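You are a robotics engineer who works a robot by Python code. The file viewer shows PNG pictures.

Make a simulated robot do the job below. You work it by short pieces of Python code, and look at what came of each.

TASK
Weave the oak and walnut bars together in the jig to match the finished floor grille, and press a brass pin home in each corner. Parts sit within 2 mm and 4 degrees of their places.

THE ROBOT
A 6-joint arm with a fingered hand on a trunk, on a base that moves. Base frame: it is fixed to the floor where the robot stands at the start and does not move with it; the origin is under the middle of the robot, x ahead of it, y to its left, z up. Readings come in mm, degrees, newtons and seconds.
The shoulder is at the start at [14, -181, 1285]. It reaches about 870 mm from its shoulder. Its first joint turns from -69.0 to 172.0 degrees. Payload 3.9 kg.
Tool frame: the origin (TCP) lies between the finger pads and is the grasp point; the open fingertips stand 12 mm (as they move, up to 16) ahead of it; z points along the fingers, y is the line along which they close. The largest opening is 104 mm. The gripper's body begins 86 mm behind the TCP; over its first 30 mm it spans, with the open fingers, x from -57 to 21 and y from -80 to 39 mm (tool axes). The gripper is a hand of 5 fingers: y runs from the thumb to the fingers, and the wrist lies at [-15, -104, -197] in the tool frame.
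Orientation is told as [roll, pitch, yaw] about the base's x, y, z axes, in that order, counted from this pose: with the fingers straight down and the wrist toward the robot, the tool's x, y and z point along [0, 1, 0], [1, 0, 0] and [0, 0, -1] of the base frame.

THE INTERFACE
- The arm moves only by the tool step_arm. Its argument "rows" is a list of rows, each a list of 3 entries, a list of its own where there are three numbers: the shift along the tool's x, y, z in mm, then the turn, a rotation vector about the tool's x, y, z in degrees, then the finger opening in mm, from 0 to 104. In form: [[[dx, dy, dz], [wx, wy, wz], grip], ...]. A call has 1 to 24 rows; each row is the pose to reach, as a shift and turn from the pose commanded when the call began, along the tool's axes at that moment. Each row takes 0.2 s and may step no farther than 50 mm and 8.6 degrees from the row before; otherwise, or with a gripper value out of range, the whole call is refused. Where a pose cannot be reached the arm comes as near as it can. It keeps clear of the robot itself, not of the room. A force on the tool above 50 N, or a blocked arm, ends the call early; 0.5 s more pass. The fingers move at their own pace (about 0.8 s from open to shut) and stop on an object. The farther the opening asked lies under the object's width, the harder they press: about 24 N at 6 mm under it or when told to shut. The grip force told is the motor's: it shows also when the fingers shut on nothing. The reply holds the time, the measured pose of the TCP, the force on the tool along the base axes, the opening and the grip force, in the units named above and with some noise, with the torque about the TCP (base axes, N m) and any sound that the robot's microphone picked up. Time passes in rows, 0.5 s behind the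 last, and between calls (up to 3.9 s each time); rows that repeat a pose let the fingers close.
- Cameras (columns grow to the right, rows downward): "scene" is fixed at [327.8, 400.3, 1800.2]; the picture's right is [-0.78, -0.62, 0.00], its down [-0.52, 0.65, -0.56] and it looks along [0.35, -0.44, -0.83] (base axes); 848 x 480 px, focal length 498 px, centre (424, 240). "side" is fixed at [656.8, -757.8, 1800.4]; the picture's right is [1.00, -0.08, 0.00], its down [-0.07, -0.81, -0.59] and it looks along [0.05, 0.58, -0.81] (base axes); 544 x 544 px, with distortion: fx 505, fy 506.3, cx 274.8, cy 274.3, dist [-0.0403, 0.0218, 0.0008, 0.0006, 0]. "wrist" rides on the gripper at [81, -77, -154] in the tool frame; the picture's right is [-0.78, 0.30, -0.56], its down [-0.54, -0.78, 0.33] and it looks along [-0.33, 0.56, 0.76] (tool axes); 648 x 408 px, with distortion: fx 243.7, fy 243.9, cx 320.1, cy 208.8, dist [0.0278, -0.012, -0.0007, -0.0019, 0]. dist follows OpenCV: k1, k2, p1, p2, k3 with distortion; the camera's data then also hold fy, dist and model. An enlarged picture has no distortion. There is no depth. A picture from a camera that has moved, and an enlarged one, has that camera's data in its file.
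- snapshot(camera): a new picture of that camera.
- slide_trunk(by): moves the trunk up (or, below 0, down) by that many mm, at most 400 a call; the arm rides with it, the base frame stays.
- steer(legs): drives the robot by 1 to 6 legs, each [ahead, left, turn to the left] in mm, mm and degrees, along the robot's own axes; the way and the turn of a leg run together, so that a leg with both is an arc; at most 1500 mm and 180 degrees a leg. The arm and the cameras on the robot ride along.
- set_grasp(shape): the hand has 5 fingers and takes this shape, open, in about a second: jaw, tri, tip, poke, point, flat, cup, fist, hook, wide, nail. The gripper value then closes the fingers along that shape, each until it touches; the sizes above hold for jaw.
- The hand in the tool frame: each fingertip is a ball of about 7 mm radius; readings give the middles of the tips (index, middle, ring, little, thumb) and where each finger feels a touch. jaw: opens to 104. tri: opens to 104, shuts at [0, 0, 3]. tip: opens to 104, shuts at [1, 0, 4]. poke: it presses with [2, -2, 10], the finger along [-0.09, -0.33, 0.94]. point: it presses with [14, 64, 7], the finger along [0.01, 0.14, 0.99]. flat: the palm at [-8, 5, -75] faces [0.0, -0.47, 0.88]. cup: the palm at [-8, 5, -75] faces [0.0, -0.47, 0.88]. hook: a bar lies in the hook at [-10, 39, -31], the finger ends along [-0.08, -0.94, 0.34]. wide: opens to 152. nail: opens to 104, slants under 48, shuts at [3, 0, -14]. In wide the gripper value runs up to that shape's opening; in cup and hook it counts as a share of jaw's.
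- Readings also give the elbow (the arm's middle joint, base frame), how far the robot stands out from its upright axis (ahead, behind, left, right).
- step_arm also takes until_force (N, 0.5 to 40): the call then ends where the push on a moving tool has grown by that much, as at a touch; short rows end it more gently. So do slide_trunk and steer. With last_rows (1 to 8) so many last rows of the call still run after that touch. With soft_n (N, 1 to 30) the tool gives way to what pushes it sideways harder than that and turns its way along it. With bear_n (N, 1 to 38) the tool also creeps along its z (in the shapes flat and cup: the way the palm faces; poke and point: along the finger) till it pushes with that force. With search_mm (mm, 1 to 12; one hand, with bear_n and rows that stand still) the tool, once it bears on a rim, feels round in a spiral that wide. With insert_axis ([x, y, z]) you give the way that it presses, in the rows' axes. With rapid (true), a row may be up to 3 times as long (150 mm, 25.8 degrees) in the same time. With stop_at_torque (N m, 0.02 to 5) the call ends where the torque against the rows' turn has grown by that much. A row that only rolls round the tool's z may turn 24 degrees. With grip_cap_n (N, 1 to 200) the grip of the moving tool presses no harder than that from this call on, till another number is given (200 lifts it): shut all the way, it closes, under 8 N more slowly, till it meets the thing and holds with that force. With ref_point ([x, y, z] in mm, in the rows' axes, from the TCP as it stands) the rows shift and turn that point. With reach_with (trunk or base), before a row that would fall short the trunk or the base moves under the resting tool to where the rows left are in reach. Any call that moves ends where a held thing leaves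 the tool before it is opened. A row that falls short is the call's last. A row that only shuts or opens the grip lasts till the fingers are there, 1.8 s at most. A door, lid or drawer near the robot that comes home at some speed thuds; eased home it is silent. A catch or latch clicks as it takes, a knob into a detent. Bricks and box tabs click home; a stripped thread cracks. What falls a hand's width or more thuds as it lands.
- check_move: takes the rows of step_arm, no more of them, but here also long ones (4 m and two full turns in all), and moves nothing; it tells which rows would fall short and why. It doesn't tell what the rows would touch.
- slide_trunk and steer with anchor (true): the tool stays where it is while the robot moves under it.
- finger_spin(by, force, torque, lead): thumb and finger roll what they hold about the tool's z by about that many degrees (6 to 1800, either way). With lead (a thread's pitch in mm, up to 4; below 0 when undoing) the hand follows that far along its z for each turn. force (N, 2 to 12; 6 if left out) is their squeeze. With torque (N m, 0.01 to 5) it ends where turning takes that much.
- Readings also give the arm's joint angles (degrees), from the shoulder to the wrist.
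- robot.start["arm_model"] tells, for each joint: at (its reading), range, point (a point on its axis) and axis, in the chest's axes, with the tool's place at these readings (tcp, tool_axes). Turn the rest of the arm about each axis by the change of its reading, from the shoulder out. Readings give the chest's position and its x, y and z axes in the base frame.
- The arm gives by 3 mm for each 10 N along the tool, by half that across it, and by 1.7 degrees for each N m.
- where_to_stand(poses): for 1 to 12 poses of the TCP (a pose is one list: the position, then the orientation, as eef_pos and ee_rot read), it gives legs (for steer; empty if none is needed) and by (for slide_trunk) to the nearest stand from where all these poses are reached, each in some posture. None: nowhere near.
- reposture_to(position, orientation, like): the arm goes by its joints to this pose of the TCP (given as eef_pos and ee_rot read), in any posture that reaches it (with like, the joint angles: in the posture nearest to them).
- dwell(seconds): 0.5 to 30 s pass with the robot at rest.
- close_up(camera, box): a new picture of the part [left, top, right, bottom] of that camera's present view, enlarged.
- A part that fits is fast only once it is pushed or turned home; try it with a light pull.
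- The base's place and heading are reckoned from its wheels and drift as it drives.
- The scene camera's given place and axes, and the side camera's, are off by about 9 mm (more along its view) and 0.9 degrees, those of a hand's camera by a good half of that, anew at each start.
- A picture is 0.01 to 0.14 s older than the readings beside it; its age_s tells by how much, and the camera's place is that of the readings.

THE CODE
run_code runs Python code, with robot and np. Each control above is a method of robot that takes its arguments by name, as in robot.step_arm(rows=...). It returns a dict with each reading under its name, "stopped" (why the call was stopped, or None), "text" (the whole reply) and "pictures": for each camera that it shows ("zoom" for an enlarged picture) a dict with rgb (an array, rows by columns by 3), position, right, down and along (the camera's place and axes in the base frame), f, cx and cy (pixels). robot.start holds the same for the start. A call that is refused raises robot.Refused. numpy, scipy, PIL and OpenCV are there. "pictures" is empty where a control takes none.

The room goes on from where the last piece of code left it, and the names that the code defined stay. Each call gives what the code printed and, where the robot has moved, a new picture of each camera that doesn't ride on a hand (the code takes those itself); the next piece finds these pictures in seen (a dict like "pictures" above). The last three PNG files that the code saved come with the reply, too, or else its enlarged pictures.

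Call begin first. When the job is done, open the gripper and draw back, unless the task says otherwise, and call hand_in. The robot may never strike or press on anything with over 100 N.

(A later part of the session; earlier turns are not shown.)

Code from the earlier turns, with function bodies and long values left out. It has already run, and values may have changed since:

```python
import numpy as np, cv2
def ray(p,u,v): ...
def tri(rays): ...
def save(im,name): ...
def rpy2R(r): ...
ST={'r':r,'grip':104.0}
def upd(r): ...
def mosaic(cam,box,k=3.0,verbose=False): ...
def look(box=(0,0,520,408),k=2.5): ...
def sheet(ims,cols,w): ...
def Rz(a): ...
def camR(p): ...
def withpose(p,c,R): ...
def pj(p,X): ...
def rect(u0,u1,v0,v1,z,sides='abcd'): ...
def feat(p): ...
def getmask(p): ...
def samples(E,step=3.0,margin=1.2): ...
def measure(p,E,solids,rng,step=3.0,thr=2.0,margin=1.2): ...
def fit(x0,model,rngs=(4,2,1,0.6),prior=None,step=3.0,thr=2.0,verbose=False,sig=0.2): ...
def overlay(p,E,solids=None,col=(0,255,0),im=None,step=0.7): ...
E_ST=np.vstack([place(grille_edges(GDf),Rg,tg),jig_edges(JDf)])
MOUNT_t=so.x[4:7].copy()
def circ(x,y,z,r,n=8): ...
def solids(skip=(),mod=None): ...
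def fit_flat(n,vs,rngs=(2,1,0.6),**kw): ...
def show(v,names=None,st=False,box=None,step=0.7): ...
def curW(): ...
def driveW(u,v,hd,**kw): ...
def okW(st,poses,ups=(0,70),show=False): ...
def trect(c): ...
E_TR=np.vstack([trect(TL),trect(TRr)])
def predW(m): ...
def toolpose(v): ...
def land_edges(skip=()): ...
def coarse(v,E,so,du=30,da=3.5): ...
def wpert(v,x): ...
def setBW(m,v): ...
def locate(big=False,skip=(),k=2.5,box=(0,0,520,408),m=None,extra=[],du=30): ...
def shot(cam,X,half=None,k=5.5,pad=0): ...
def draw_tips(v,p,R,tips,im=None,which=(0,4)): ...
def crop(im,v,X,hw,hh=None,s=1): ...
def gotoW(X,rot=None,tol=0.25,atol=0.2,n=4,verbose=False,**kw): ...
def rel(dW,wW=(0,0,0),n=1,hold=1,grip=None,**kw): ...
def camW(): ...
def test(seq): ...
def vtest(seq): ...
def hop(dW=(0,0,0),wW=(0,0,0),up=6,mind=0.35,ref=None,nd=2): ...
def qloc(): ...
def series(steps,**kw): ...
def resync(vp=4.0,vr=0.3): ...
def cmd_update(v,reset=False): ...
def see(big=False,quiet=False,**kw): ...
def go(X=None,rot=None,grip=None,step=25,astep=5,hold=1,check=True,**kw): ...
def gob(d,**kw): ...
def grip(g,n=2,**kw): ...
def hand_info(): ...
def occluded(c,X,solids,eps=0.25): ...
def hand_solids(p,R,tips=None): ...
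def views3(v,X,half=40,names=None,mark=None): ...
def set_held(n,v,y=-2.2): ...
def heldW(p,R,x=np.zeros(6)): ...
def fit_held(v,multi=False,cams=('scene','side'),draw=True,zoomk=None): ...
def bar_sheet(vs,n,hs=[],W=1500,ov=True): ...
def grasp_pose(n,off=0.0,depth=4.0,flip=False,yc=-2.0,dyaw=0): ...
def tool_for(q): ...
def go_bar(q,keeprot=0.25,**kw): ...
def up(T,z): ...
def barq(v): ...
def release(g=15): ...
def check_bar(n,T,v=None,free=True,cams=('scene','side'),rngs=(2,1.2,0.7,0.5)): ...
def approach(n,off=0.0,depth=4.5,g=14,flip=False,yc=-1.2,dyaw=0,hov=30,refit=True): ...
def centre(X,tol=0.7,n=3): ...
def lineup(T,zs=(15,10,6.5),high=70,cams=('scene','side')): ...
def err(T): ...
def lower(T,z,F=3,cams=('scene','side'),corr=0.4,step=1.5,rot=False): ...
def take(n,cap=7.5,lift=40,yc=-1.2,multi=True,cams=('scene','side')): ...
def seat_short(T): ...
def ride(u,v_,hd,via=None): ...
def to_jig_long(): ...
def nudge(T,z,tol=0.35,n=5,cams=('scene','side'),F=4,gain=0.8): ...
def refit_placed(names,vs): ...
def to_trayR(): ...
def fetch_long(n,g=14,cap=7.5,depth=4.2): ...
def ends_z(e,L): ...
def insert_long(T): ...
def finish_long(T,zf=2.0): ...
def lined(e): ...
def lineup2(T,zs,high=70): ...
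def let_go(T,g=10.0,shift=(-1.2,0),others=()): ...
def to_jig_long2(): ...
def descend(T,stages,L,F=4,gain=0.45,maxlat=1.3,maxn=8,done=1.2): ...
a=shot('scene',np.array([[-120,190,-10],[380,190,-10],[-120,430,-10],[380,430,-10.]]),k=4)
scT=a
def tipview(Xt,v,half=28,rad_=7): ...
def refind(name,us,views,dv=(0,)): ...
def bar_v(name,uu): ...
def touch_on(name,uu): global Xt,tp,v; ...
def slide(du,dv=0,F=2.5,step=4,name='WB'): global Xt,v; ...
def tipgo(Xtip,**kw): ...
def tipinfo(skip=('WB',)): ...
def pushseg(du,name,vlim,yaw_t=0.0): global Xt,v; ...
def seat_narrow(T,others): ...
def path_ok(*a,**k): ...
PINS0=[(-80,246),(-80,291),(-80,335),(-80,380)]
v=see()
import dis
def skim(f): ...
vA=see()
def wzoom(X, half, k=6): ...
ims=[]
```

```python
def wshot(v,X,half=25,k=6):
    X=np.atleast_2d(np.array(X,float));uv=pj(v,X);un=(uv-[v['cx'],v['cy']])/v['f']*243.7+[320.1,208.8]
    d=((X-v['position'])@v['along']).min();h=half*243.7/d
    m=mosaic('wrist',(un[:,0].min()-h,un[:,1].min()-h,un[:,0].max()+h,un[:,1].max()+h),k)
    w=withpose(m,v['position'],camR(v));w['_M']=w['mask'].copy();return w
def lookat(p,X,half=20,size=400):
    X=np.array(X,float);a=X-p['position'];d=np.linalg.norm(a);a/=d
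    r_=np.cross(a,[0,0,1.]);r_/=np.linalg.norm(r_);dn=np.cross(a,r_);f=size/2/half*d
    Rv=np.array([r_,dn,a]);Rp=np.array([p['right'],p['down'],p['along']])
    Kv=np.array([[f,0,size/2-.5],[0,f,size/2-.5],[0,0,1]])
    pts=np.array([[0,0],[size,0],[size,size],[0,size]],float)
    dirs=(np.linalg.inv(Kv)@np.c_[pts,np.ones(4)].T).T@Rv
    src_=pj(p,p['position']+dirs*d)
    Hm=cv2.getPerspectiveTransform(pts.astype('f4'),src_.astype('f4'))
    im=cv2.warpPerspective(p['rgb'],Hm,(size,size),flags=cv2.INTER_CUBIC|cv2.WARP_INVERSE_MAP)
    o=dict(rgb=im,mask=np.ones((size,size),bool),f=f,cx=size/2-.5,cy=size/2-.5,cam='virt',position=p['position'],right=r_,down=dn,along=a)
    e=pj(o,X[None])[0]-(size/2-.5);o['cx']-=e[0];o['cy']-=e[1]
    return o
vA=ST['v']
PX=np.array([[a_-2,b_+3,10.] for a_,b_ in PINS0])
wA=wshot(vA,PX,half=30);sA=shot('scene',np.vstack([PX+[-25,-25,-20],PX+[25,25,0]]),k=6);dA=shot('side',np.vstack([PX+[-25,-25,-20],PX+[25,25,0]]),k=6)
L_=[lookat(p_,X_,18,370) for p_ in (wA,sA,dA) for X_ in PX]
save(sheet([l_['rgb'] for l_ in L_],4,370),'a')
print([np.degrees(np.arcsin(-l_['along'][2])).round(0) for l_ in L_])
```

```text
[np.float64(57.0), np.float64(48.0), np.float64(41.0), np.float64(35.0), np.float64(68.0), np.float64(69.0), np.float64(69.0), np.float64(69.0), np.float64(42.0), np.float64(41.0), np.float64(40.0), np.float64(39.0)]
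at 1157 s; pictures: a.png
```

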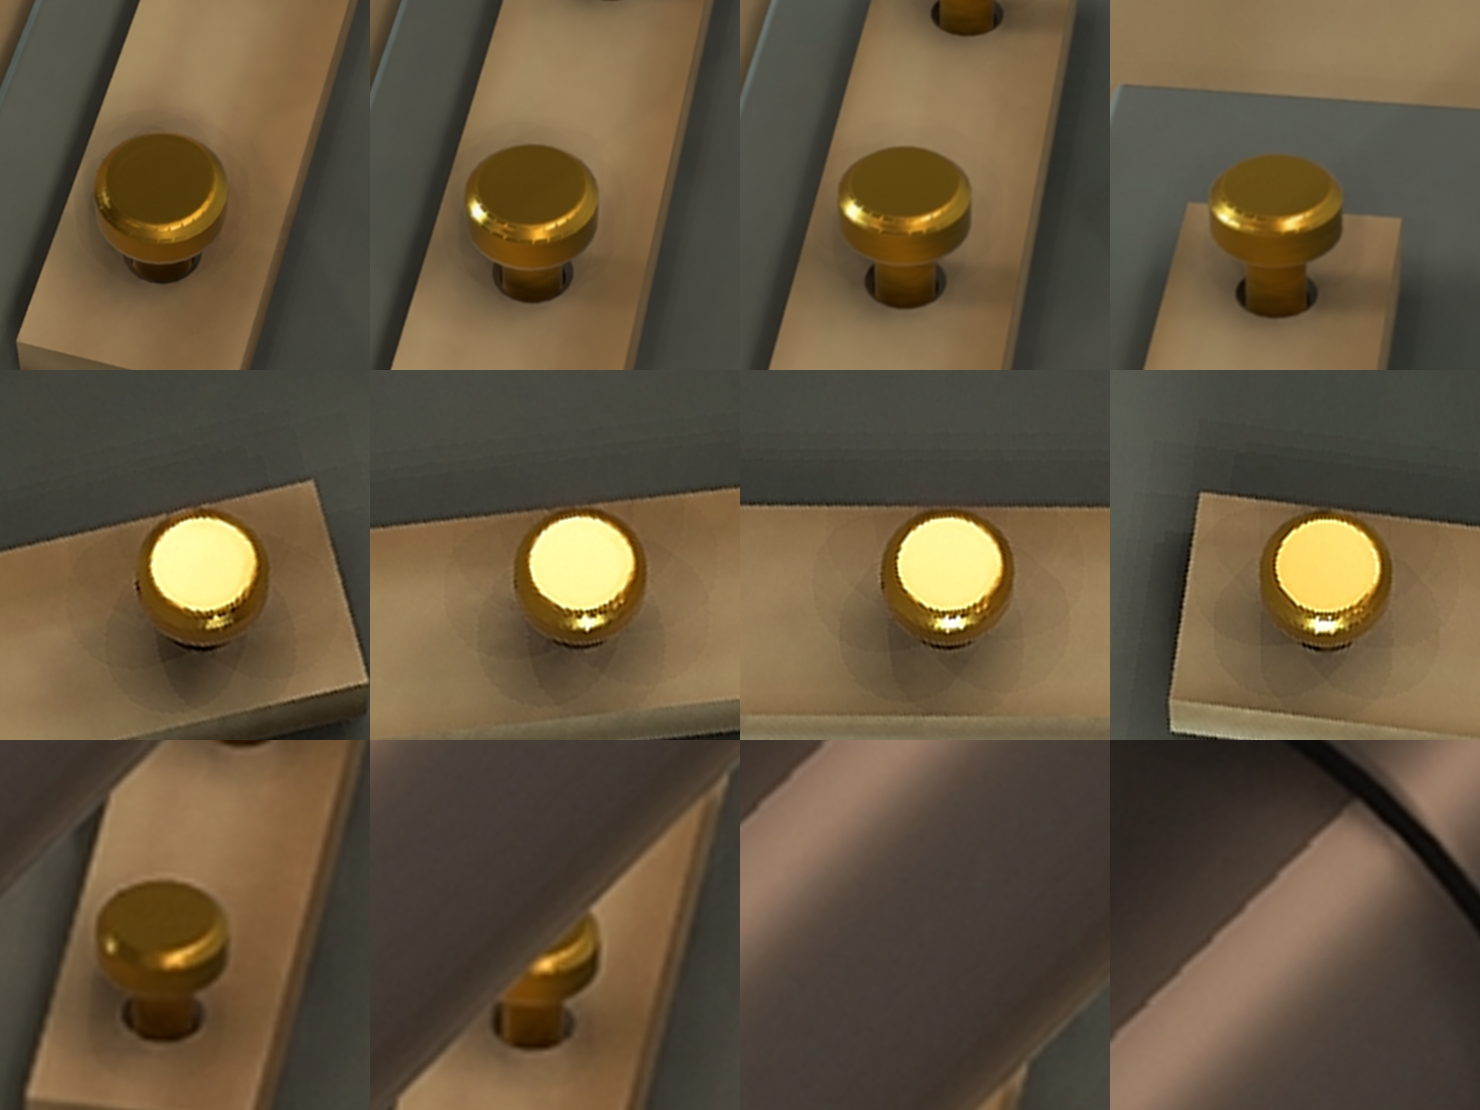

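```python
PD_=dict(rt=5.15,rh=6.5,c=1.35,h=5.3,rs=2.9,L=21.0,tc=2.0,rtip=1.8)
def frame(ax):
    ax=np.array(ax,float);ax/=np.linalg.norm(ax);a=np.cross([0,1.,0],ax);a/=np.linalg.norm(a);return np.array([a,np.cross(ax,a),ax]).T
def pin_segs(top,ax,cam,D=None,zmin=-1e9,ref=None,n=28,tip=False,topring=True):
    # top: centre of head top, ax: unit axis pointing up; ref=(top,ax) fixes which samples exist
    D=D or PD_
    def build(top,ax):
        F=frame(ax);c=F.T@(cam-top);ph=np.arctan2(c[1],c[0]);P=[];T=[];K=[]
        def ring(r,z,kind,n):
            for th in ph+np.arange(n)*2*np.pi/n:
                P.append([r*np.cos(th),r*np.sin(th),z]);T.append([-np.sin(th),np.cos(th),0]);K.append(kind)
        ring(D['rt'],0,0,n);ring(D['rh'],-D['c'],1,n);ring(D['rh'],-D['h'],2,n)
        for s in (-1,1):
            th=ph+s*np.pi/2
            for z in np.linspace(-D['c']-.6,-D['h']+.6,3): P.append([D['rh']*np.cos(th),D['rh']*np.sin(th),z]);T.append([0,0,1]);K.append(3)
            for z in np.linspace(-D['h']-1,-D['L']+D['tc']+.8,12): P.append([D['rs']*np.cos(th),D['rs']*np.sin(th),z]);T.append([0,0,1]);K.append(4)
        if tip: ring(D['rs'],-D['L']+D['tc'],5,16);ring(D['rtip'],-D['L'],6,12)
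        return F,c,np.array(P),np.array(T,float),np.array(K)
    F0,c,P,T,K=build(*(ref or (top,ax)))
    Vv=c-P;Vv/=np.linalg.norm(Vv,axis=1)[:,None];N=P*[1,1,0];N/=np.linalg.norm(N,axis=1)[:,None];sd=(N*Vv).sum(1)
    ch=sd+Vv[:,2]
    t=(-D['h']-P[:,2])/Vv[:,2];Q=P+Vv*t[:,None];hid=np.hypot(Q[:,0],Q[:,1])<D['rh']+0.6
    vis=((K==0)&((ch<0.05)|topring))|((K==1)&(ch>0.1)&((sd<0.05)|topring))|((K==2)&(sd>0.02))|(K==3)|((K==4)&~hid)
    if tip:
        sl=(D['rs']-D['rtip'])/D['tc'];cn=sd-sl*Vv[:,2]
        vis|=((K==5)&(sd>0.02)&(cn<0.02)&~hid)|((K==6)&(cn>0.05)&~hid)
    Xr=(ref or (top,ax))[0]+P@F0.T;vis&=Xr[:,2]>zmin
    F,c,P,T,K=build(top,ax);X=top+P[vis]@F.T;Tt=T[vis]@F.T
    return np.stack([X-1.6*Tt,X+1.6*Tt],1)
def drawsegs(p,E,im=None,col=(0,255,0)):
    im=p['rgb'].copy() if im is None else im
    for u_,w_ in pj(p,E.mean(1)): cv2.circle(im,(int(round(u_)),int(round(w_))),1,col,-1)
    return im
# first guesses by triangulating the head tops
guess=[[(162,178),(202,195)],[(162,185),(210,195)],[(165,181),(207,195)],[(167,183),(218,195)]]
PINS=[]
for i in range(4):
    X_=tri([ray(L_[i],*guess[i][0]),ray(L_[4+i],*guess[i][1])]);X_=X_[0] if isinstance(X_,tuple) else X_
    PINS.append(np.array(X_,float));print(X_)
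UP=np.array([0,0,1.])
keysD=['rt','rh','c','h','rs']
def mdl(x):
    D=dict(PD_);D.update({k:x[12+j] for j,k in enumerate(keysD)});o=[]
    for p_ in (wA,sA):
        o.append((p_,np.vstack([pin_segs(x[3*i:3*i+3],UP,p_['position'],D,zmin=-1,ref=(PINS[i],UP),topring=False) for i in range(4)]),[]))
    return o
x0=np.r_[np.ravel(PINS),[PD_[k] for k in keysD]]
x,inf=fit(x0,mdl,(1.0,0.6,0.4),prior=lambda x:(x-x0)/np.r_[[2]*12,[.2,.5,.3,1,.5]]);print(x[:12].reshape(4,3),x[12:],inf['n'],inf['med'])
PINS=[x[3*i:3*i+3].copy() for i in range(4)];PD_.update({k:x[12+j] for j,k in enumerate(keysD)})
L_=[lookat(p_,PINS[i]-[0,0,5],15,370) for p_ in (wA,sA) for i in range(4)]
save(sheet([drawsegs(l_,pin_segs(PINS[j%4],UP,l_['position'],zmin=-1)) for j,l_ in enumerate(L_)],4,370),'a')
```

```text
[-84.08 247.89  11.87]
[-83.93 291.84  11.79]
[-83.71 335.87  11.98]
[-83.42 379.58  12.39]
[[-84.12 247.79  11.77]
 [-83.91 291.8   12.03]
 [-83.7  335.83  12.11]
 [-83.48 379.8   12.05]] [5.15 6.37 1.38 5.   2.97] 276 0.06421460085721203
at 1157 s; pictures: a.png
```

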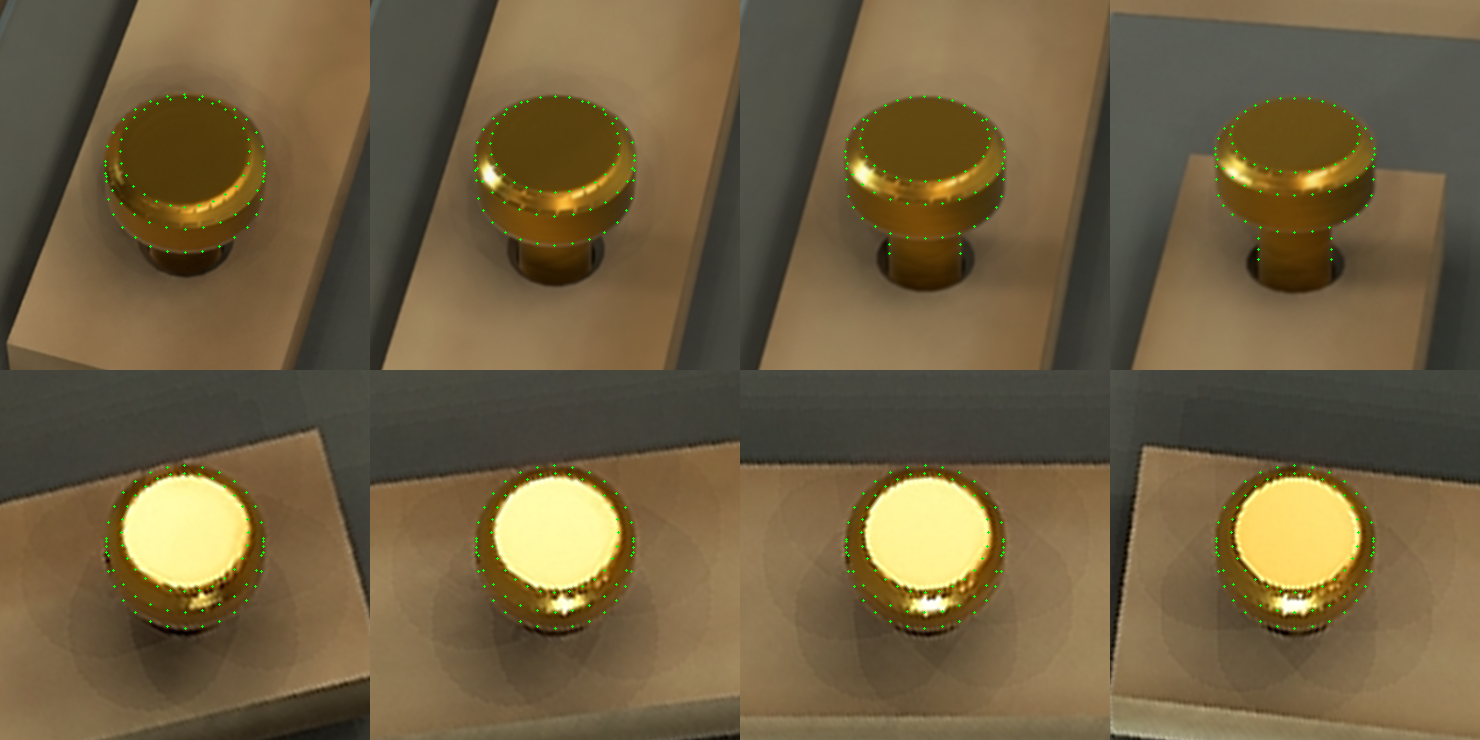

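```python
def holder_edges(x):
    E=rect(-x[3],x[3],-x[4],x[4],x[5]);return E@Rz(x[2]).T+[x[0],x[1],0]
x0=np.array([-83.8,313.8,-0.28,11,80,-2.0])
ps=[('c',p_-[0,0,1],p_-[0,0,4],7.0) for p_ in PINS]
xh,inf=fit(x0,lambda x:[(p_,holder_edges(x),ps) for p_ in (wA,sA)],(2.0,1.0,0.5),prior=lambda x:(x-x0)/np.array([2,2,1,1,2,2.]));print(xh,inf['n'],inf['med'])
EH=holder_edges(xh)
pegs=[]
for pu,pv in ((-27.5,261.4),(-42.5,261.4),(-27.3,365),(-42.3,365),(45.3,261),(60.3,261),(45.5,364.6),(60.5,364.6)):
    x0=np.array([pu,pv,-4,3.0,5.0])
    f_=lambda x:rect(x[0]-x[3],x[0]+x[3],x[1]-x[4],x[1]+x[4],x[2])
    xp,inf=fit(x0,lambda x:[(p_,f_(x),[]) for p_ in (vA,a)],(1.5,0.8,0.5),step=1.5,prior=lambda x:(x-x0)/np.array([2,2,.3,.3,.3]));print(xp,inf['n'],round(inf['med'],2));pegs.append(f_(xp))
save(overlay(wA,np.vstack([EH]+pegs)),'a')
```

```text
[-83.76 313.74  -0.27  11.03  80.04  -1.09] 229 0.022202394277956346
Traceback (most recent call last):
  File "code149", line 11, in <module>
    xp,inf=fit(x0,lambda x:[(p_,f_(x),[]) for p_ in (vA,a)],(1.5,0.8,0.5),step=1.5,prior=lambda x:(x-x0)/np.array([2,2,.3,.3,.3]));print(xp,inf['n'],round(inf['med'],2));pegs.append(f_(xp))
           ~~~^^^^^^^^^^^^^^^^^^^^^^^^^^^^^^^^^^^^^^^^^^^^^^^^^^^^^^^^^^^^^^^^^^^^^^^^^^^^^^^^^^^^^^^^^^^^^^^^^^^^^^^^^^^^^^^^^^^^
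TypeError: list indices must be integers or slices, not tuple
at 1157 s; pictures: none, as the robot has not moved
```

```python
pegs=[]
for pu,pv in ((-27.5,261.4),(-42.5,261.4),(-27.3,365),(-42.3,365),(45.3,261),(60.3,261),(45.5,364.6),(60.5,364.6)):
    x0=np.array([pu,pv,-4,3.0,5.0])
    f_=lambda x:np.array(rect(x[0]-x[3],x[0]+x[3],x[1]-x[4],x[1]+x[4],x[2]),float)
    xp,inf=fit(x0,lambda x:[(p_,f_(x),[]) for p_ in (vA,scT)],(1.5,0.8,0.5),step=1.5,prior=lambda x:(x-x0)/np.array([2,2,.3,.3,.3]));print(xp,inf['n'],round(inf['med'],2));pegs.append(f_(xp))
E_TR0=E_TR.copy();E_TR=np.vstack([E_TR0,EH]+pegs[:4])
go([-30,260,120],[0,0,95]);v=ride(-575,80,67)
go([-83,380,70],[0,0,95],grip=19);v=see();save(show(v,st=True),'a')
```

```text
[-26.78 261.29  -4.12   2.97   4.93] 36 0.16
[-41.74 261.18  -4.15   2.96   5.01] 36 0.17
[-26.51 365.17  -4.05   2.95   4.91] 36 0.11
[-41.42 365.28  -4.09   2.96   4.9 ] 36 0.11
[ 45.91 261.05  -3.99   2.91   4.91] 18 0.04
[ 60.85 260.96  -3.99   2.89   4.89] 18 0.06
[ 46.36 364.89  -3.99   2.94   4.92] 18 0.03
[ 61.37 364.82  -3.99   2.93   4.93] 18 0.04
base [152.2, 145.9, 53.5] None
w 13.9 gf 0.0 F [-0.5, 0.2, -0.1] tips [0.9, 12.8, 3.5] [0.3, -13.6, 2.1] [] None
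coarse [252.   -0.2   2.5  -2. ] second [163.4   0.5 -36.   -4. ]
tool [-77.13 365.88 120.09] [ -0.13   0.07 107.12] shift [-2.82  2.31  0.04] n 270 med 0.13 tilt [ 0.04 -0.02]
baseW [-574.51   74.08   67.22]
tool [-82.97 378.87  69.88] [-0.23  0.19 95.21] shift [ 0.47 -0.49 -0.12] n 163 med 0.15 tilt [ 0.01 -0.03]
at 1163 s; pictures: scene, side, a.png
```

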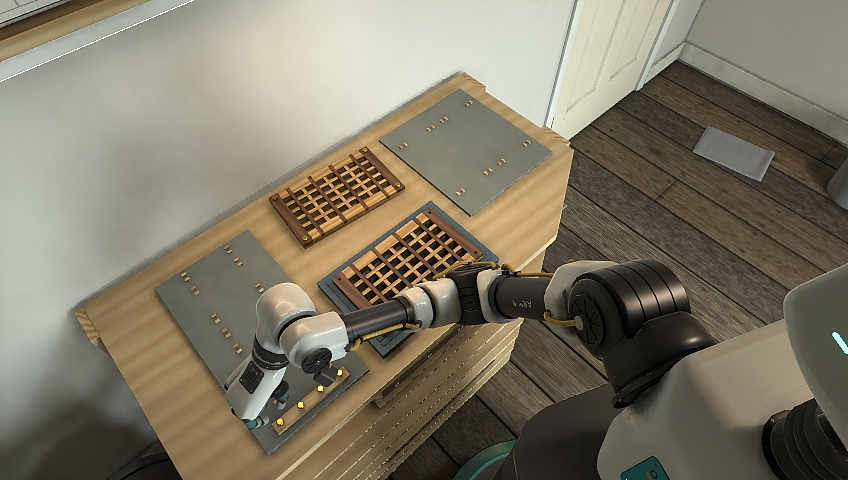

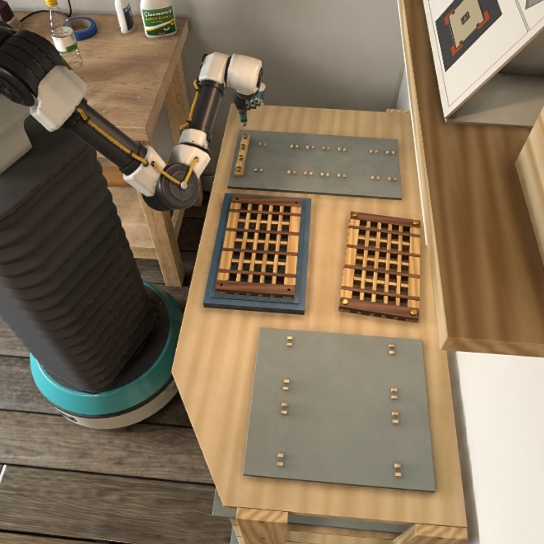

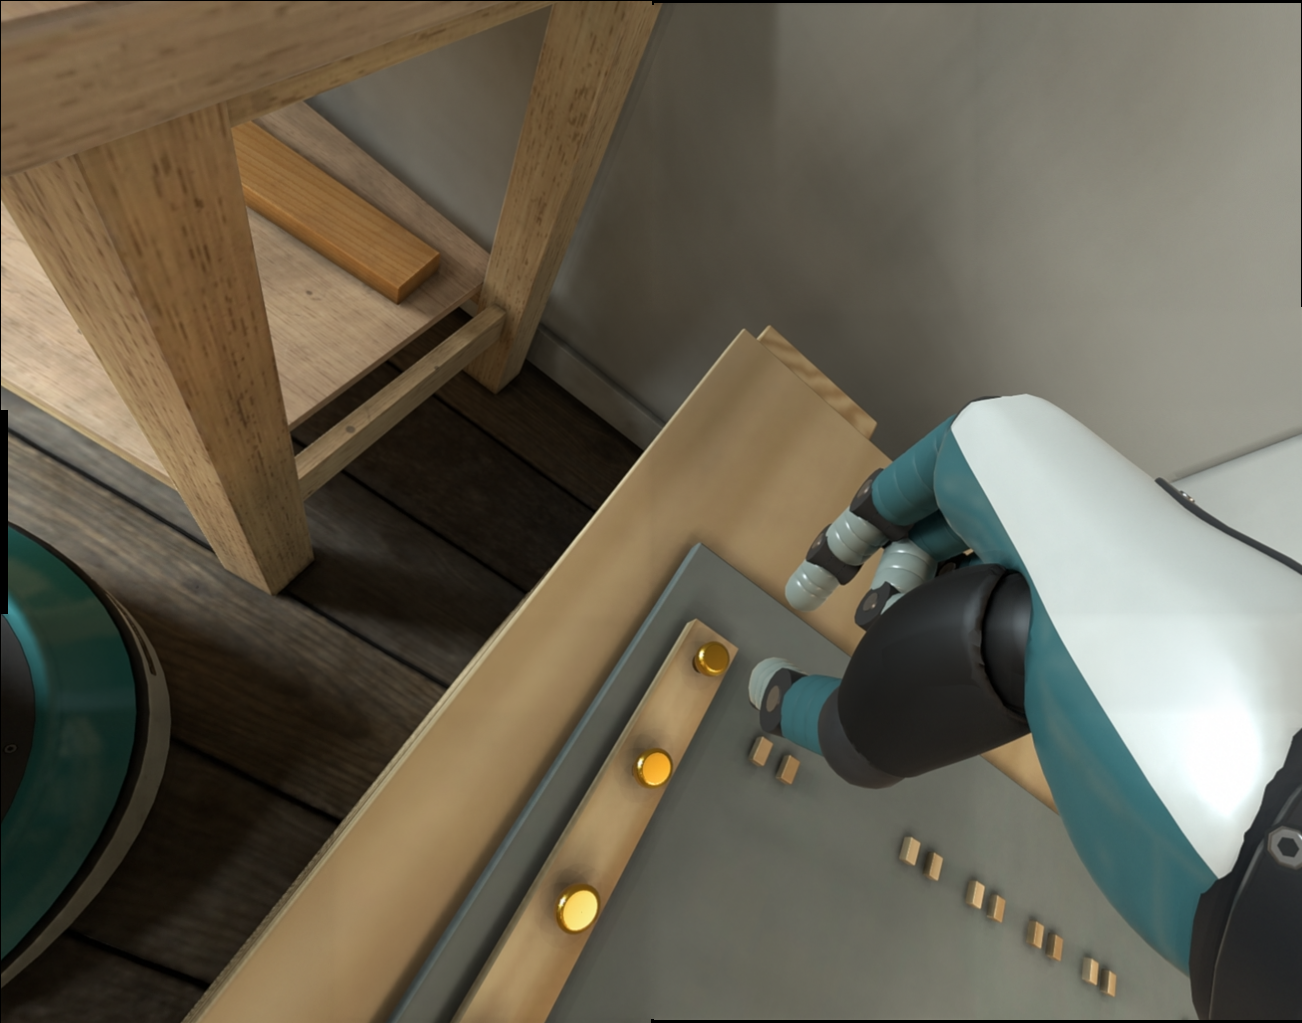

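```python
def shiftview(p,d):
    q=dict(p);q['position']=p['position']+d[0]*p['right']+d[1]*p['down'];return q
def axis_of(t): a=np.array([np.tan(np.radians(t[0])),np.tan(np.radians(t[1])),1.]);return a/np.linalg.norm(a)
def tilt_of(a): return np.degrees(np.arctan(a[:2]/a[2]))
def fsolids(v):
    p,R=toolpose(v);hs_=hand_solids(p,R,v['tips']);out=[]
    for j,s in enumerate(hs_):
        if j==0: s=('c',s[1],s[2],8.6)
        if j==3: s=('c',s[1],s[2],8.0)
        if j in (7,8): continue
        out.append(s)
    return out
def pin_views(v,X,cams=('scene','side')):
    vs=[wshot(v,X,half=22)]+[shot(c,X,half=30,k=6) for c in cams]
    for p_ in vs: feat(p_);getmask(p_)
    return vs
def fit_pin(top,ax,vs,so,zmin=-1e9,tip=False,rngs=(1.5,0.9,0.5,0.35),sp=2.0,st=5.0,sv=0.25,D=None):
    x0=np.r_[top,tilt_of(ax),np.zeros(2*(len(vs)-1))];ref=[top.copy(),ax.copy()]
    def mdl(x):
        o=[]
        for j,p_ in enumerate(vs):
            q=p_ if j==0 else shiftview(p_,x[3+2*j:5+2*j])
            o.append((q,pin_segs(x[:3],axis_of(x[3:5]),p_['position'],D,zmin=zmin,ref=tuple(ref),tip=tip,topring=False),so))
        return o
    sg=np.r_[[sp]*3,[st]*2,[sv]*(len(x0)-5)];x=x0.copy()
    for rg in (rngs[:2],rngs[2:]):
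        x,inf=fit(x,mdl,rg,prior=lambda x:(x-x0)/sg,sig=0.12);ref=[x[:3].copy(),axis_of(x[3:5])]
    inf['ns']=[len(m[0]) for m in inf['MS']];inf['shift']=x[5:]
    inf['vs']=[p_ if j==0 else shiftview(p_,x[3+2*j:5+2*j]) for j,p_ in enumerate(vs)]
    return x[:3],axis_of(x[3:5]),inf
def pin_sheet(top,ax,vs,zmin=-1e9,tip=False,half=22,size=500,dz=9,extra=None):
    ims=[]
    for p_ in vs:
        l_=lookat(p_,top-ax*dz,half,size);im=drawsegs(l_,pin_segs(top,ax,l_['position'],zmin=zmin,tip=tip,topring=False))
        if extra is not None: im=drawsegs(l_,extra,im,(0,200,255))
        ims.append(im)
    return np.hstack(ims)
GC=np.array([0.6,-0.9,3.3])
def pin_approach(i,yaw=95,band=2.9):
    top=PINS[i].copy();top[2]=12.0;R=rpy2R([0,0,yaw]);X=top-[0,0,band]-R@GC
    go(X+[0,0,35],R,grip=19);v=see(quiet=True);go(X+[0,0,15]);v=see(quiet=True)
    vs=pin_views(v,top,cams=('scene',));t,a_,inf=fit_pin(top,UP,vs,fsolids(v),zmin=-0.5,st=1.0);print('pin',t,t-PINS[i],tilt_of(a_),inf['ns'],round(inf['med'],2))
    if np.abs(t-top).max()>1.5: raise RuntimeError('pin not where expected')
    top[:2]=t[:2];X=top-[0,0,band]-R@GC;print('hover err',toolpose(v)[0]-X)
    go(X,step=3,until_force=3);hand_info();v=see(quiet=True);print('grasp err',toolpose(v)[0]-X);ST['X']=X
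    centre(X,tol=0.55,n=4);v=ST['v'];return top,v
top,v=pin_approach(3)
vs=pin_views(v,top);save(pin_sheet(top,UP,vs,zmin=-1,half=28,dz=3),'a');hand_info()
```

```text
pin [-83.51 379.78  11.94] [-0.03 -0.02 -0.1 ] [0.01 0.  ] [0, 34] 0.07
hover err [ 0.9  -0.34 13.62]
w 21.5 gf 0.0 F [0.2, -0.9, 0.2] tips [0.7, 15.9, 3.9] [-0.1, -17.2, 1.9] ['touch: [-, -, -, -, [4.2, -20.2, 11.3]]'] None
grasp err [1.13 0.51 0.12]
centre [ 0.23 -0.33  0.29]
w 21.5 gf 0.1 F [-0.2, -0.4, 0.1] tips [0.7, 15.9, 3.9] [-0.1, -17.2, 1.9] [] None
at 1168 s; pictures: scene, side, a.png
```

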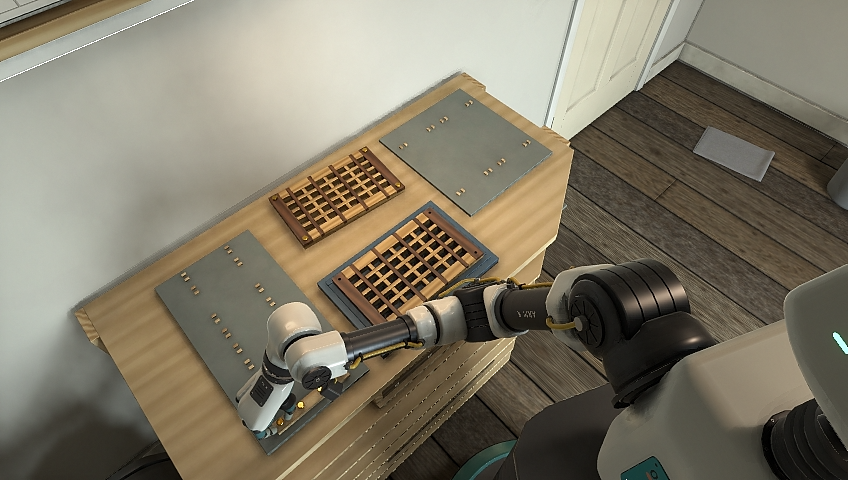

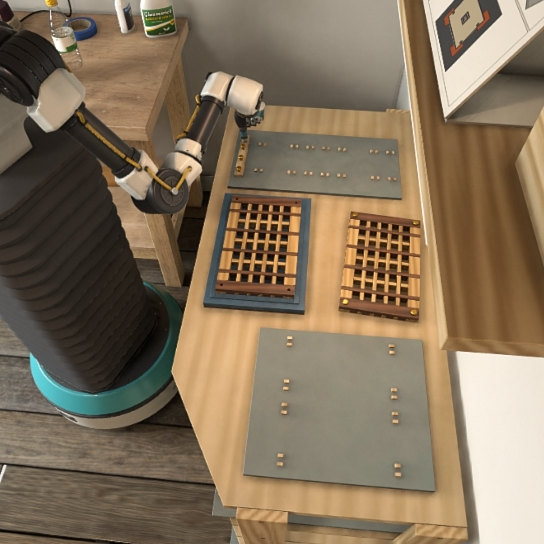

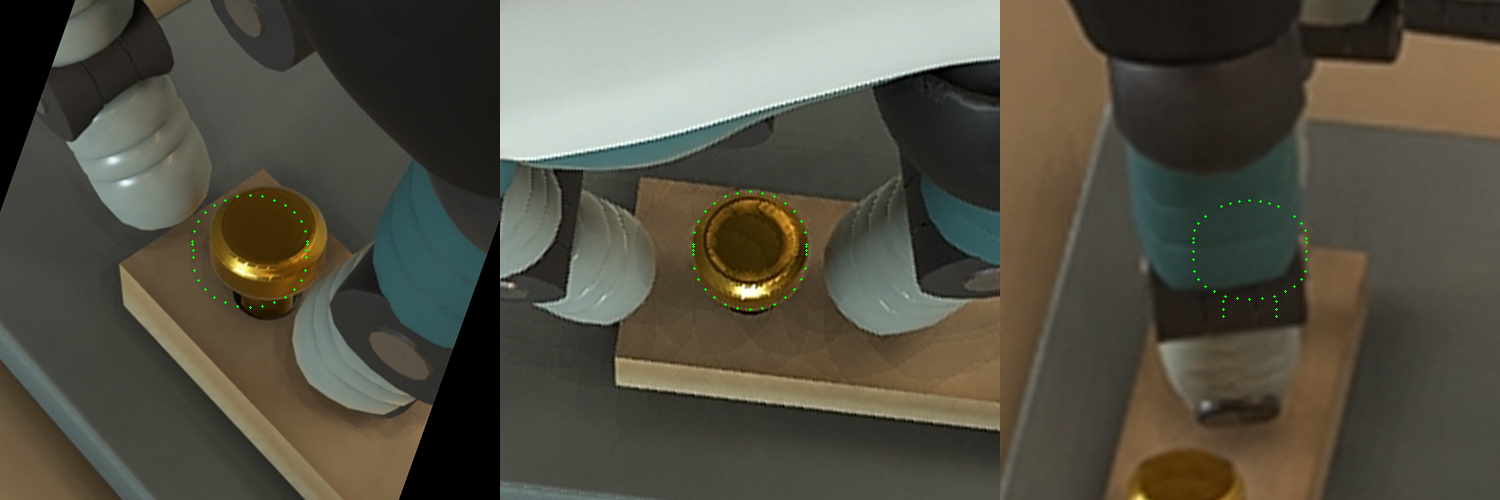

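```python
def fsolids(v,wrist=False):
    p,R=toolpose(v);hs_=hand_solids(p,R,v['tips']);out=[]
    for j,s in enumerate(hs_):
        if j==0: s=('c',s[1],s[2],8.6)
        if j==3: s=('c',s[1],s[2],8.0)
        if j in (7,8) or (wrist and j>5): continue
        out.append(s)
    return out
def fit_pin(top,ax,vs,v,zmin=-1e9,tip=False,rngs=(1.5,0.9,0.5,0.35),sp=2.0,st=5.0,sv=0.25,D=None):
    x0=np.r_[top,tilt_of(ax),np.zeros(2*(len(vs)-1))];ref=[top.copy(),ax.copy()];SO=[fsolids(v,p_['cam']=='wrist') for p_ in vs]
    def mdl(x):
        o=[]
        for j,p_ in enumerate(vs):
            q=p_ if j==0 else shiftview(p_,x[3+2*j:5+2*j])
            o.append((q,pin_segs(x[:3],axis_of(x[3:5]),p_['position'],D,zmin=zmin,ref=tuple(ref),tip=tip,topring=False),SO[j]))
        return o
    sg=np.r_[[sp]*3,[st]*2,[sv]*(len(x0)-5)];x=x0.copy()
    for rg in (rngs[:2],rngs[2:]):
        x,inf=fit(x,mdl,rg,prior=lambda x:(x-x0)/sg,sig=0.12);ref=[x[:3].copy(),axis_of(x[3:5])]
    inf['ns']=[len(m[0]) for m in inf['MS']];inf['shift']=x[5:]
    inf['vs']=[p_ if j==0 else shiftview(p_,x[3+2*j:5+2*j]) for j,p_ in enumerate(vs)]
    return x[:3],axis_of(x[3:5]),inf
INHOLD=[0,1,2,3]
_land0=land_edges
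def land_edges(skip=()):
    E=_land0(skip)
    if ST.get('camguess') is not None and INHOLD:
        E=np.vstack([E]+[pin_segs(np.r_[PINS[i][:2],12.0],UP,ST['camguess'],zmin=-0.5,topring=False) for i in INHOLD if ('P%d'%i) not in skip])
    return E
_locate0=locate
def locate(*a,**k):
    p,R=curW();ST['camguess']=p+R@MOUNT_t
    return _locate0(*a,**k)
v=ST['v'];im=overlay(v,_land0(),solids(()));save(im[350:,350:1100],'b')
v=see();save(overlay(v,land_edges(),solids(()))[350:,350:1100],'a');v=see();print(toolpose(v)[0]-ST['X'])
```

```text
tool [-82.49 381.01  11.98] [ 0.    0.1  95.06] shift [ 0.27  0.61 -0.71] n 126 med 0.08 tilt [0. 0.]
tool [-82.43 381.15  11.74] [-0.    0.1  95.04] shift [ 0.05  0.15 -0.24] n 128 med 0.06 tilt [0. 0.]
[ 0.56  0.43 -0.66]
at 1169 s; pictures: scene, side, b.png, a.png
```

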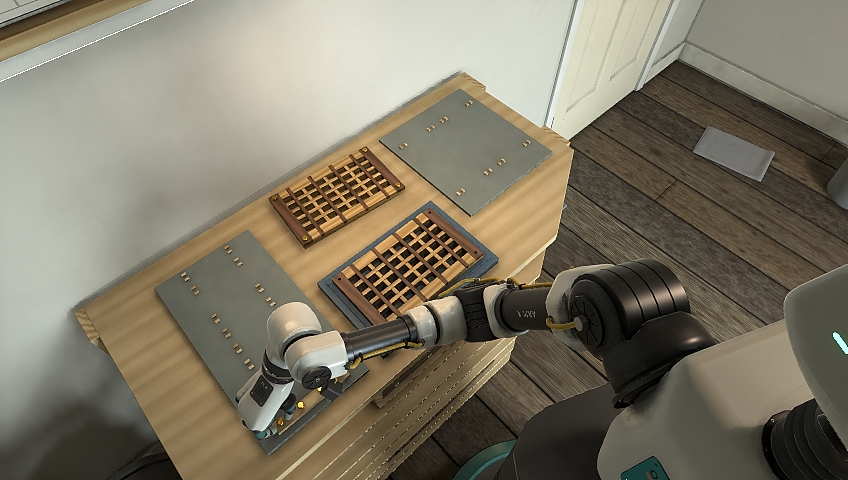

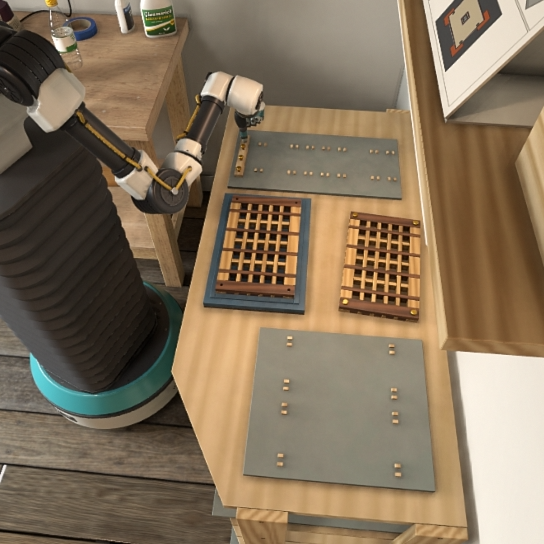

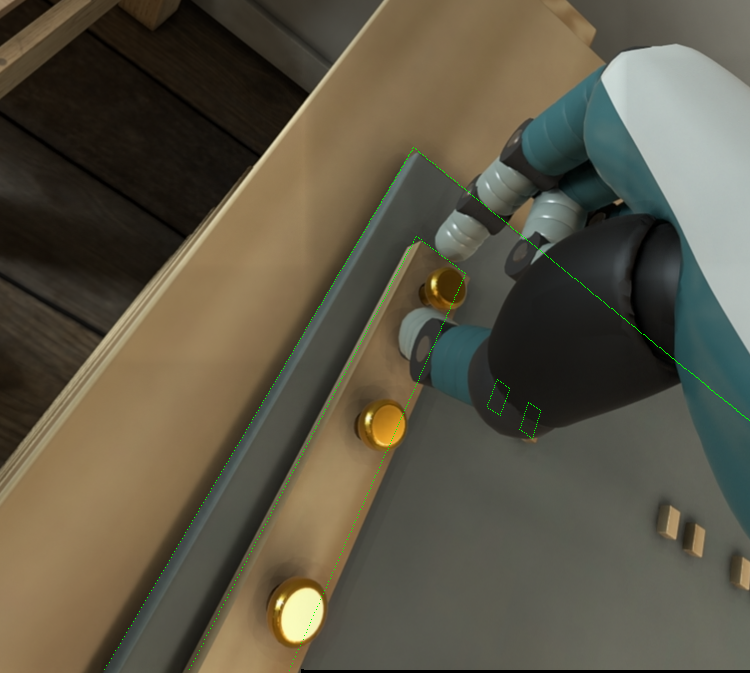

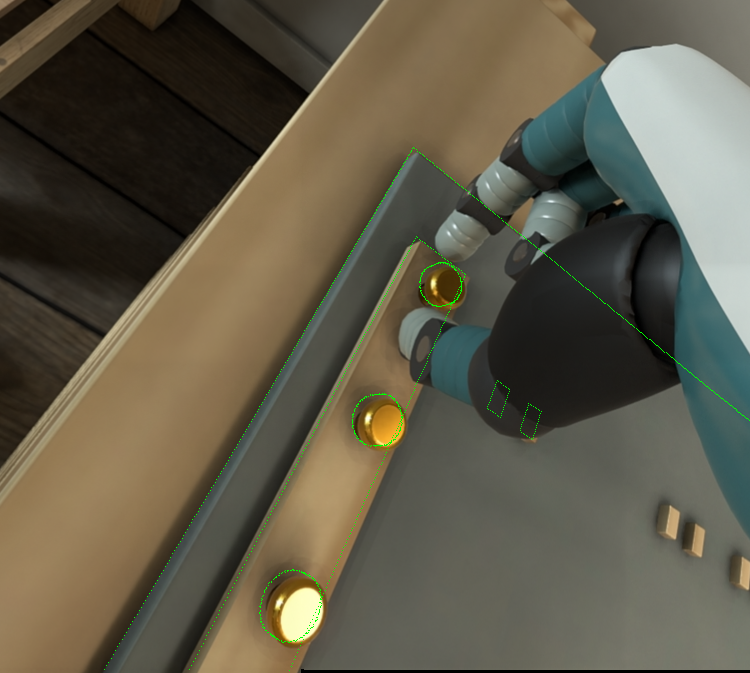

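```python
print(E_TR0[:4])
def land_edges(skip=()):
    E=_land0(skip);c=ST.get('camguess')
    if c is None: return E
    L=[E]+[pin_segs(np.r_[PINS[i][:2],12.0],UP,c,zmin=-0.5,topring=False) for i in INHOLD if ('P%d'%i) not in skip]
    if c[0]<-105:
        e=min(EH,key=lambda s:s[:,0].mean()).copy();e[:,2]=-10;L.append(e[None])
    if c[0]<-125 and c[1]>100:
        e=min([s for s in E_TR0 if s[:,1].mean()>100],key=lambda s:s[:,0].mean()).copy();e[:,2]=-19;L.append(e[None])
    return np.vstack(L)
def reloc_pins(v):
    c=v['position'];Ep=np.vstack([pin_segs(np.r_[PINS[i][:2],12.0],UP,c,zmin=-0.5,topring=False) for i in INHOLD]);Ea=land_edges();so=solids(())
    best=None
    for d in [(a_,b_,c_) for a_ in (-3,0,3) for b_ in (-2,0,2) for c_ in (-3,0,3)]:
        x,inf=fit(np.r_[d,0,0,0.],lambda x:[(wpert(v,x),np.vstack([Ep,EH]),[])],(2,1.2,0.6),prior=lambda x:x/np.array([5,5,5,.05,.05,.2]))
        sc_=np.sum(np.minimum(inf['MS'][0][4],20)*(np.abs(inf['r'][:len(inf['MS'][0][4])])<0.25))
        if best is None or sc_>best[0]: best=(sc_,x,inf['n'],inf['med'])
    print(best);w=wpert(v,best[1]);setBW(v,w);return w
w=reloc_pins(ST['v']);print(toolpose(w)[0]);v=see(big=False);cmd_update(v,True);v=see();print(toolpose(v)[0]-ST['X'])
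save(overlay(v,land_edges(),solids(()))[350:,350:1100],'a')
```

```text
[[[-109.3   198.86  -10.42]
  [-108.15  428.75  -10.42]]

 [[ 340.53  196.6   -10.42]
  [ 341.69  426.49  -10.42]]

 [[-109.3   198.86  -10.42]
  [ 340.53  196.6   -10.42]]

 [[-108.15  428.75  -10.42]
  [ 341.69  426.49  -10.42]]]
(np.float32(1605.7255), array([-2.06,  0.23,  0.2 , -0.  ,  0.  ,  0.06]), 130, 0.06727806336966405)
[-84.59 381.46  11.94]
tool [-84.62 381.45  11.94] [ 0.01  0.1  95.13] shift [-0.   -0.11  0.01] n 252 med 0.12 tilt [-0.    0.01]
tool [-84.63 381.46  11.93] [ 0.01  0.1  95.13] shift [-0.01  0.01 -0.01] n 249 med 0.12 tilt [-0.    0.01]
[-1.64  0.73 -0.47]
at 1170 s; pictures: scene, side, a.png
```

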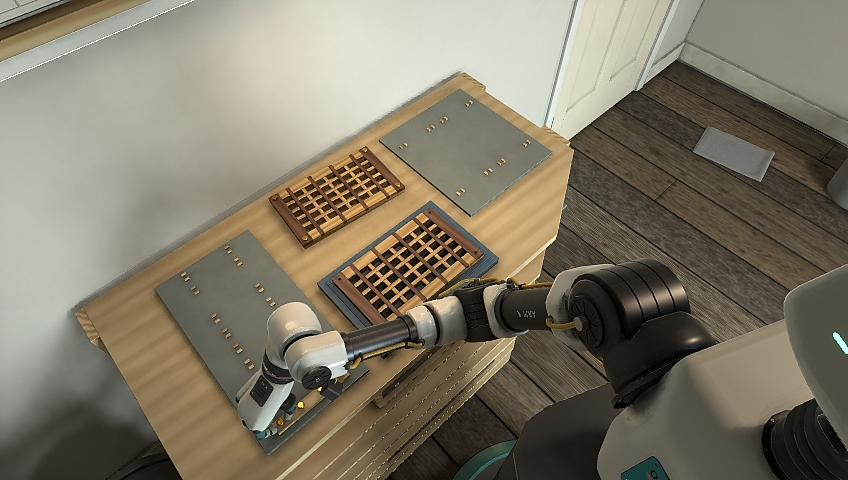

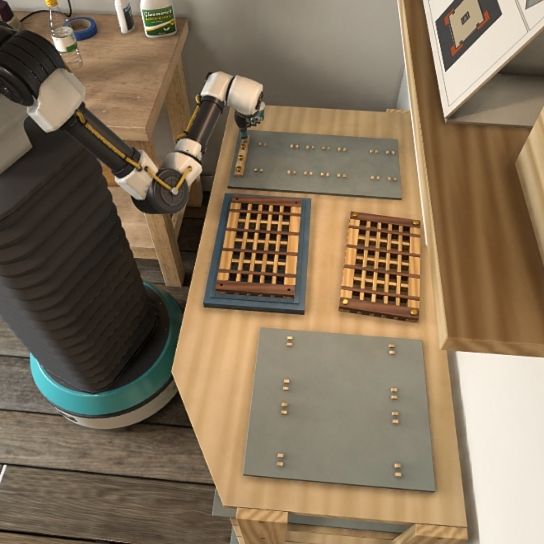

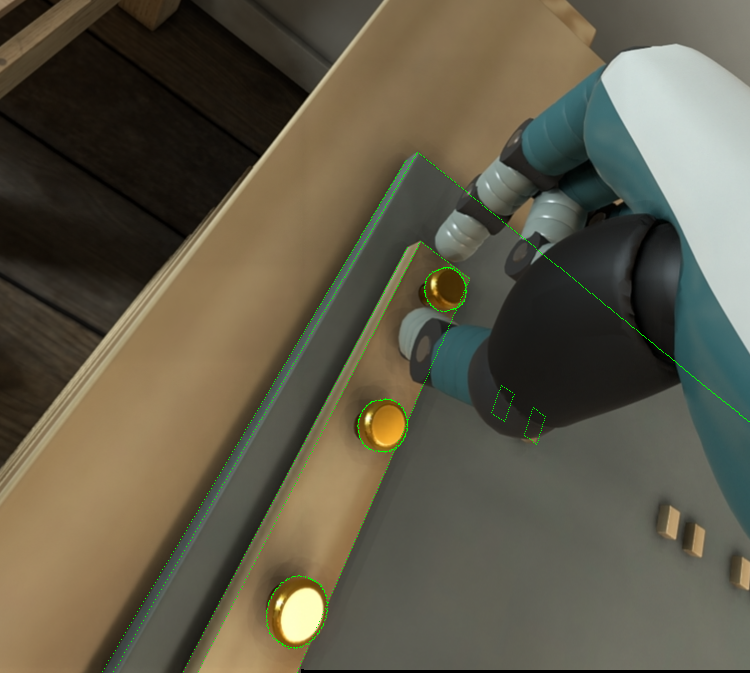

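```python
X=ST['X']+[0,0,0.1];go(X+[0,0,0.4],until_force=3);v=see(quiet=True);print(toolpose(v)[0]-X)
def centre2(X,tol=(0.45,0.55,0.5),n=6):
    for i in range(n):
        p=toolpose(ST['v'])[0];e=X-p
        if (np.abs(e)<tol).all(): break
        if np.linalg.norm(e)<0.9:
            gob((0,0,2.0),hold=0);gob(e*0.9-[0,0,2.0],until_force=3)
        else: gob(e*0.9,until_force=3)
        v=see(quiet=True);cmd_update(v,True);print('centre',toolpose(v)[0]-X)
centre2(X);v=ST['v'];hand_info()
vs=pin_views(v,top);save(pin_sheet(top,UP,vs,zmin=-1,half=28,dz=3),'a')
```

```text
[ 0.26  0.06 -0.4 ]
w 21.5 gf 0.1 F [0.1, -0.3, -0.9] tips [0.7, 15.9, 3.9] [-0.1, -17.2, 1.9] [] None
at 1171 s; pictures: scene, side, a.png
```

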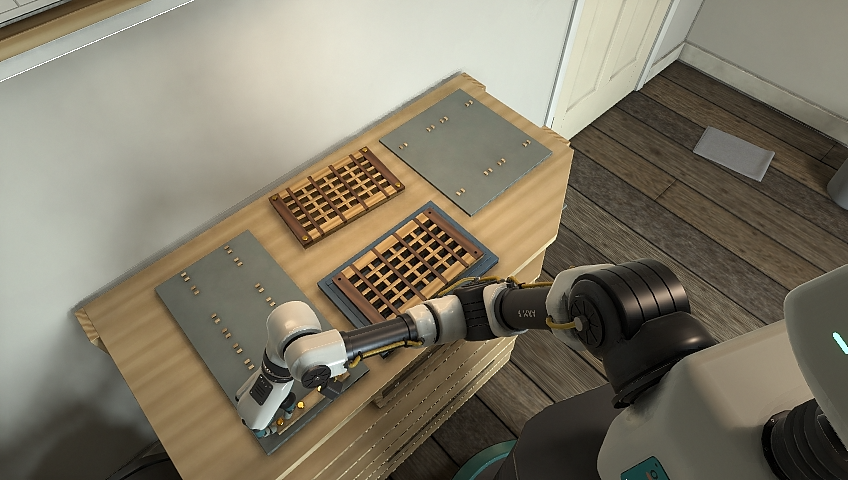

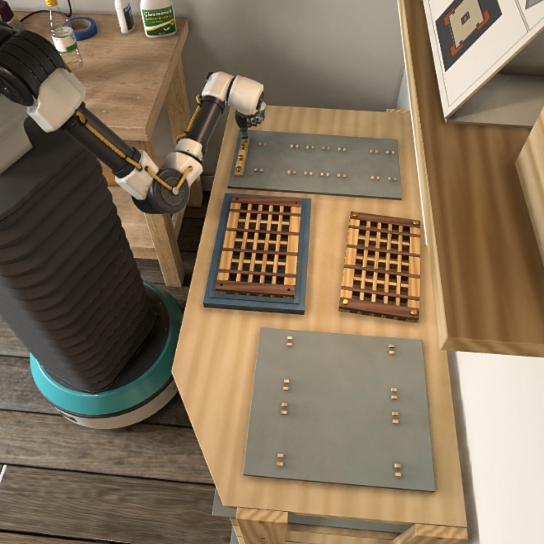

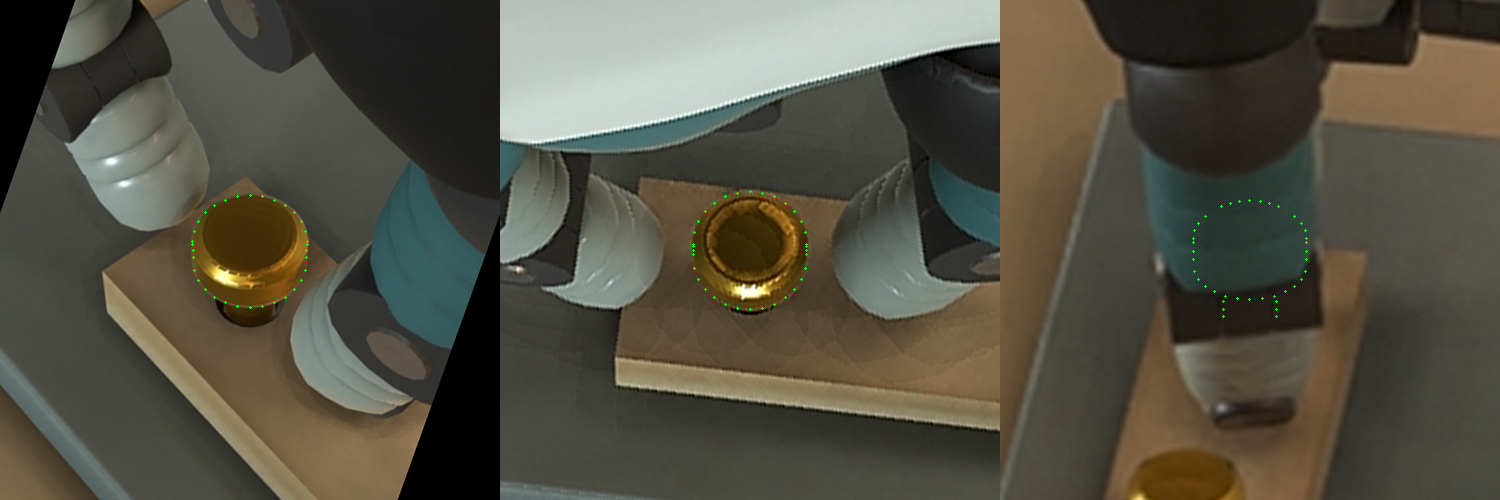

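```python
r=grip(0,n=2,grip_cap_n=6);hand_info();upd(robot.dwell(seconds=2));hand_info()
INHOLD.remove(3);v=see();vs=pin_views(v,top)
t,a_,inf=fit_pin(top,UP,vs[:2],v,zmin=-0.5,st=3);print(t-top,tilt_of(a_),inf['ns'],inf['med'],inf['sd'][:5])
save(pin_sheet(t,a_,vs,zmin=-1,half=22,dz=3),'a')
```

```text
w 13.3 gf 5.9 F [-1.0, -0.3, 0.7] tips [0.7, 11.1, 2.7] [-0.6, -11.6, 1.3] ['touch: [[-0.5, 5.6, 2.6], -, -, -, [1.1, -7.2, 1.8]]'] None
w 13.3 gf 6.0 F [-0.2, 0.3, -0.5] tips [0.7, 11.1, 2.7] [-0.6, -11.6, 1.3] ['touch: [[0.2, 5.7, 2.7], -, -, -, [1.5, -6.8, 2.3]]'] None
tool [-82.68 380.84  12.11] [ 0.01  0.1  95.12] shift [0.05 0.05 0.01] n 245 med 0.11 tilt [-0.    0.01]
[-0.31 -0.09  0.89] [-0.03  0.08] [17, 15] 0.07128059233056944 [0.43 0.51 0.98 2.77 2.87]
at 1175 s; pictures: scene, side, a.png
```

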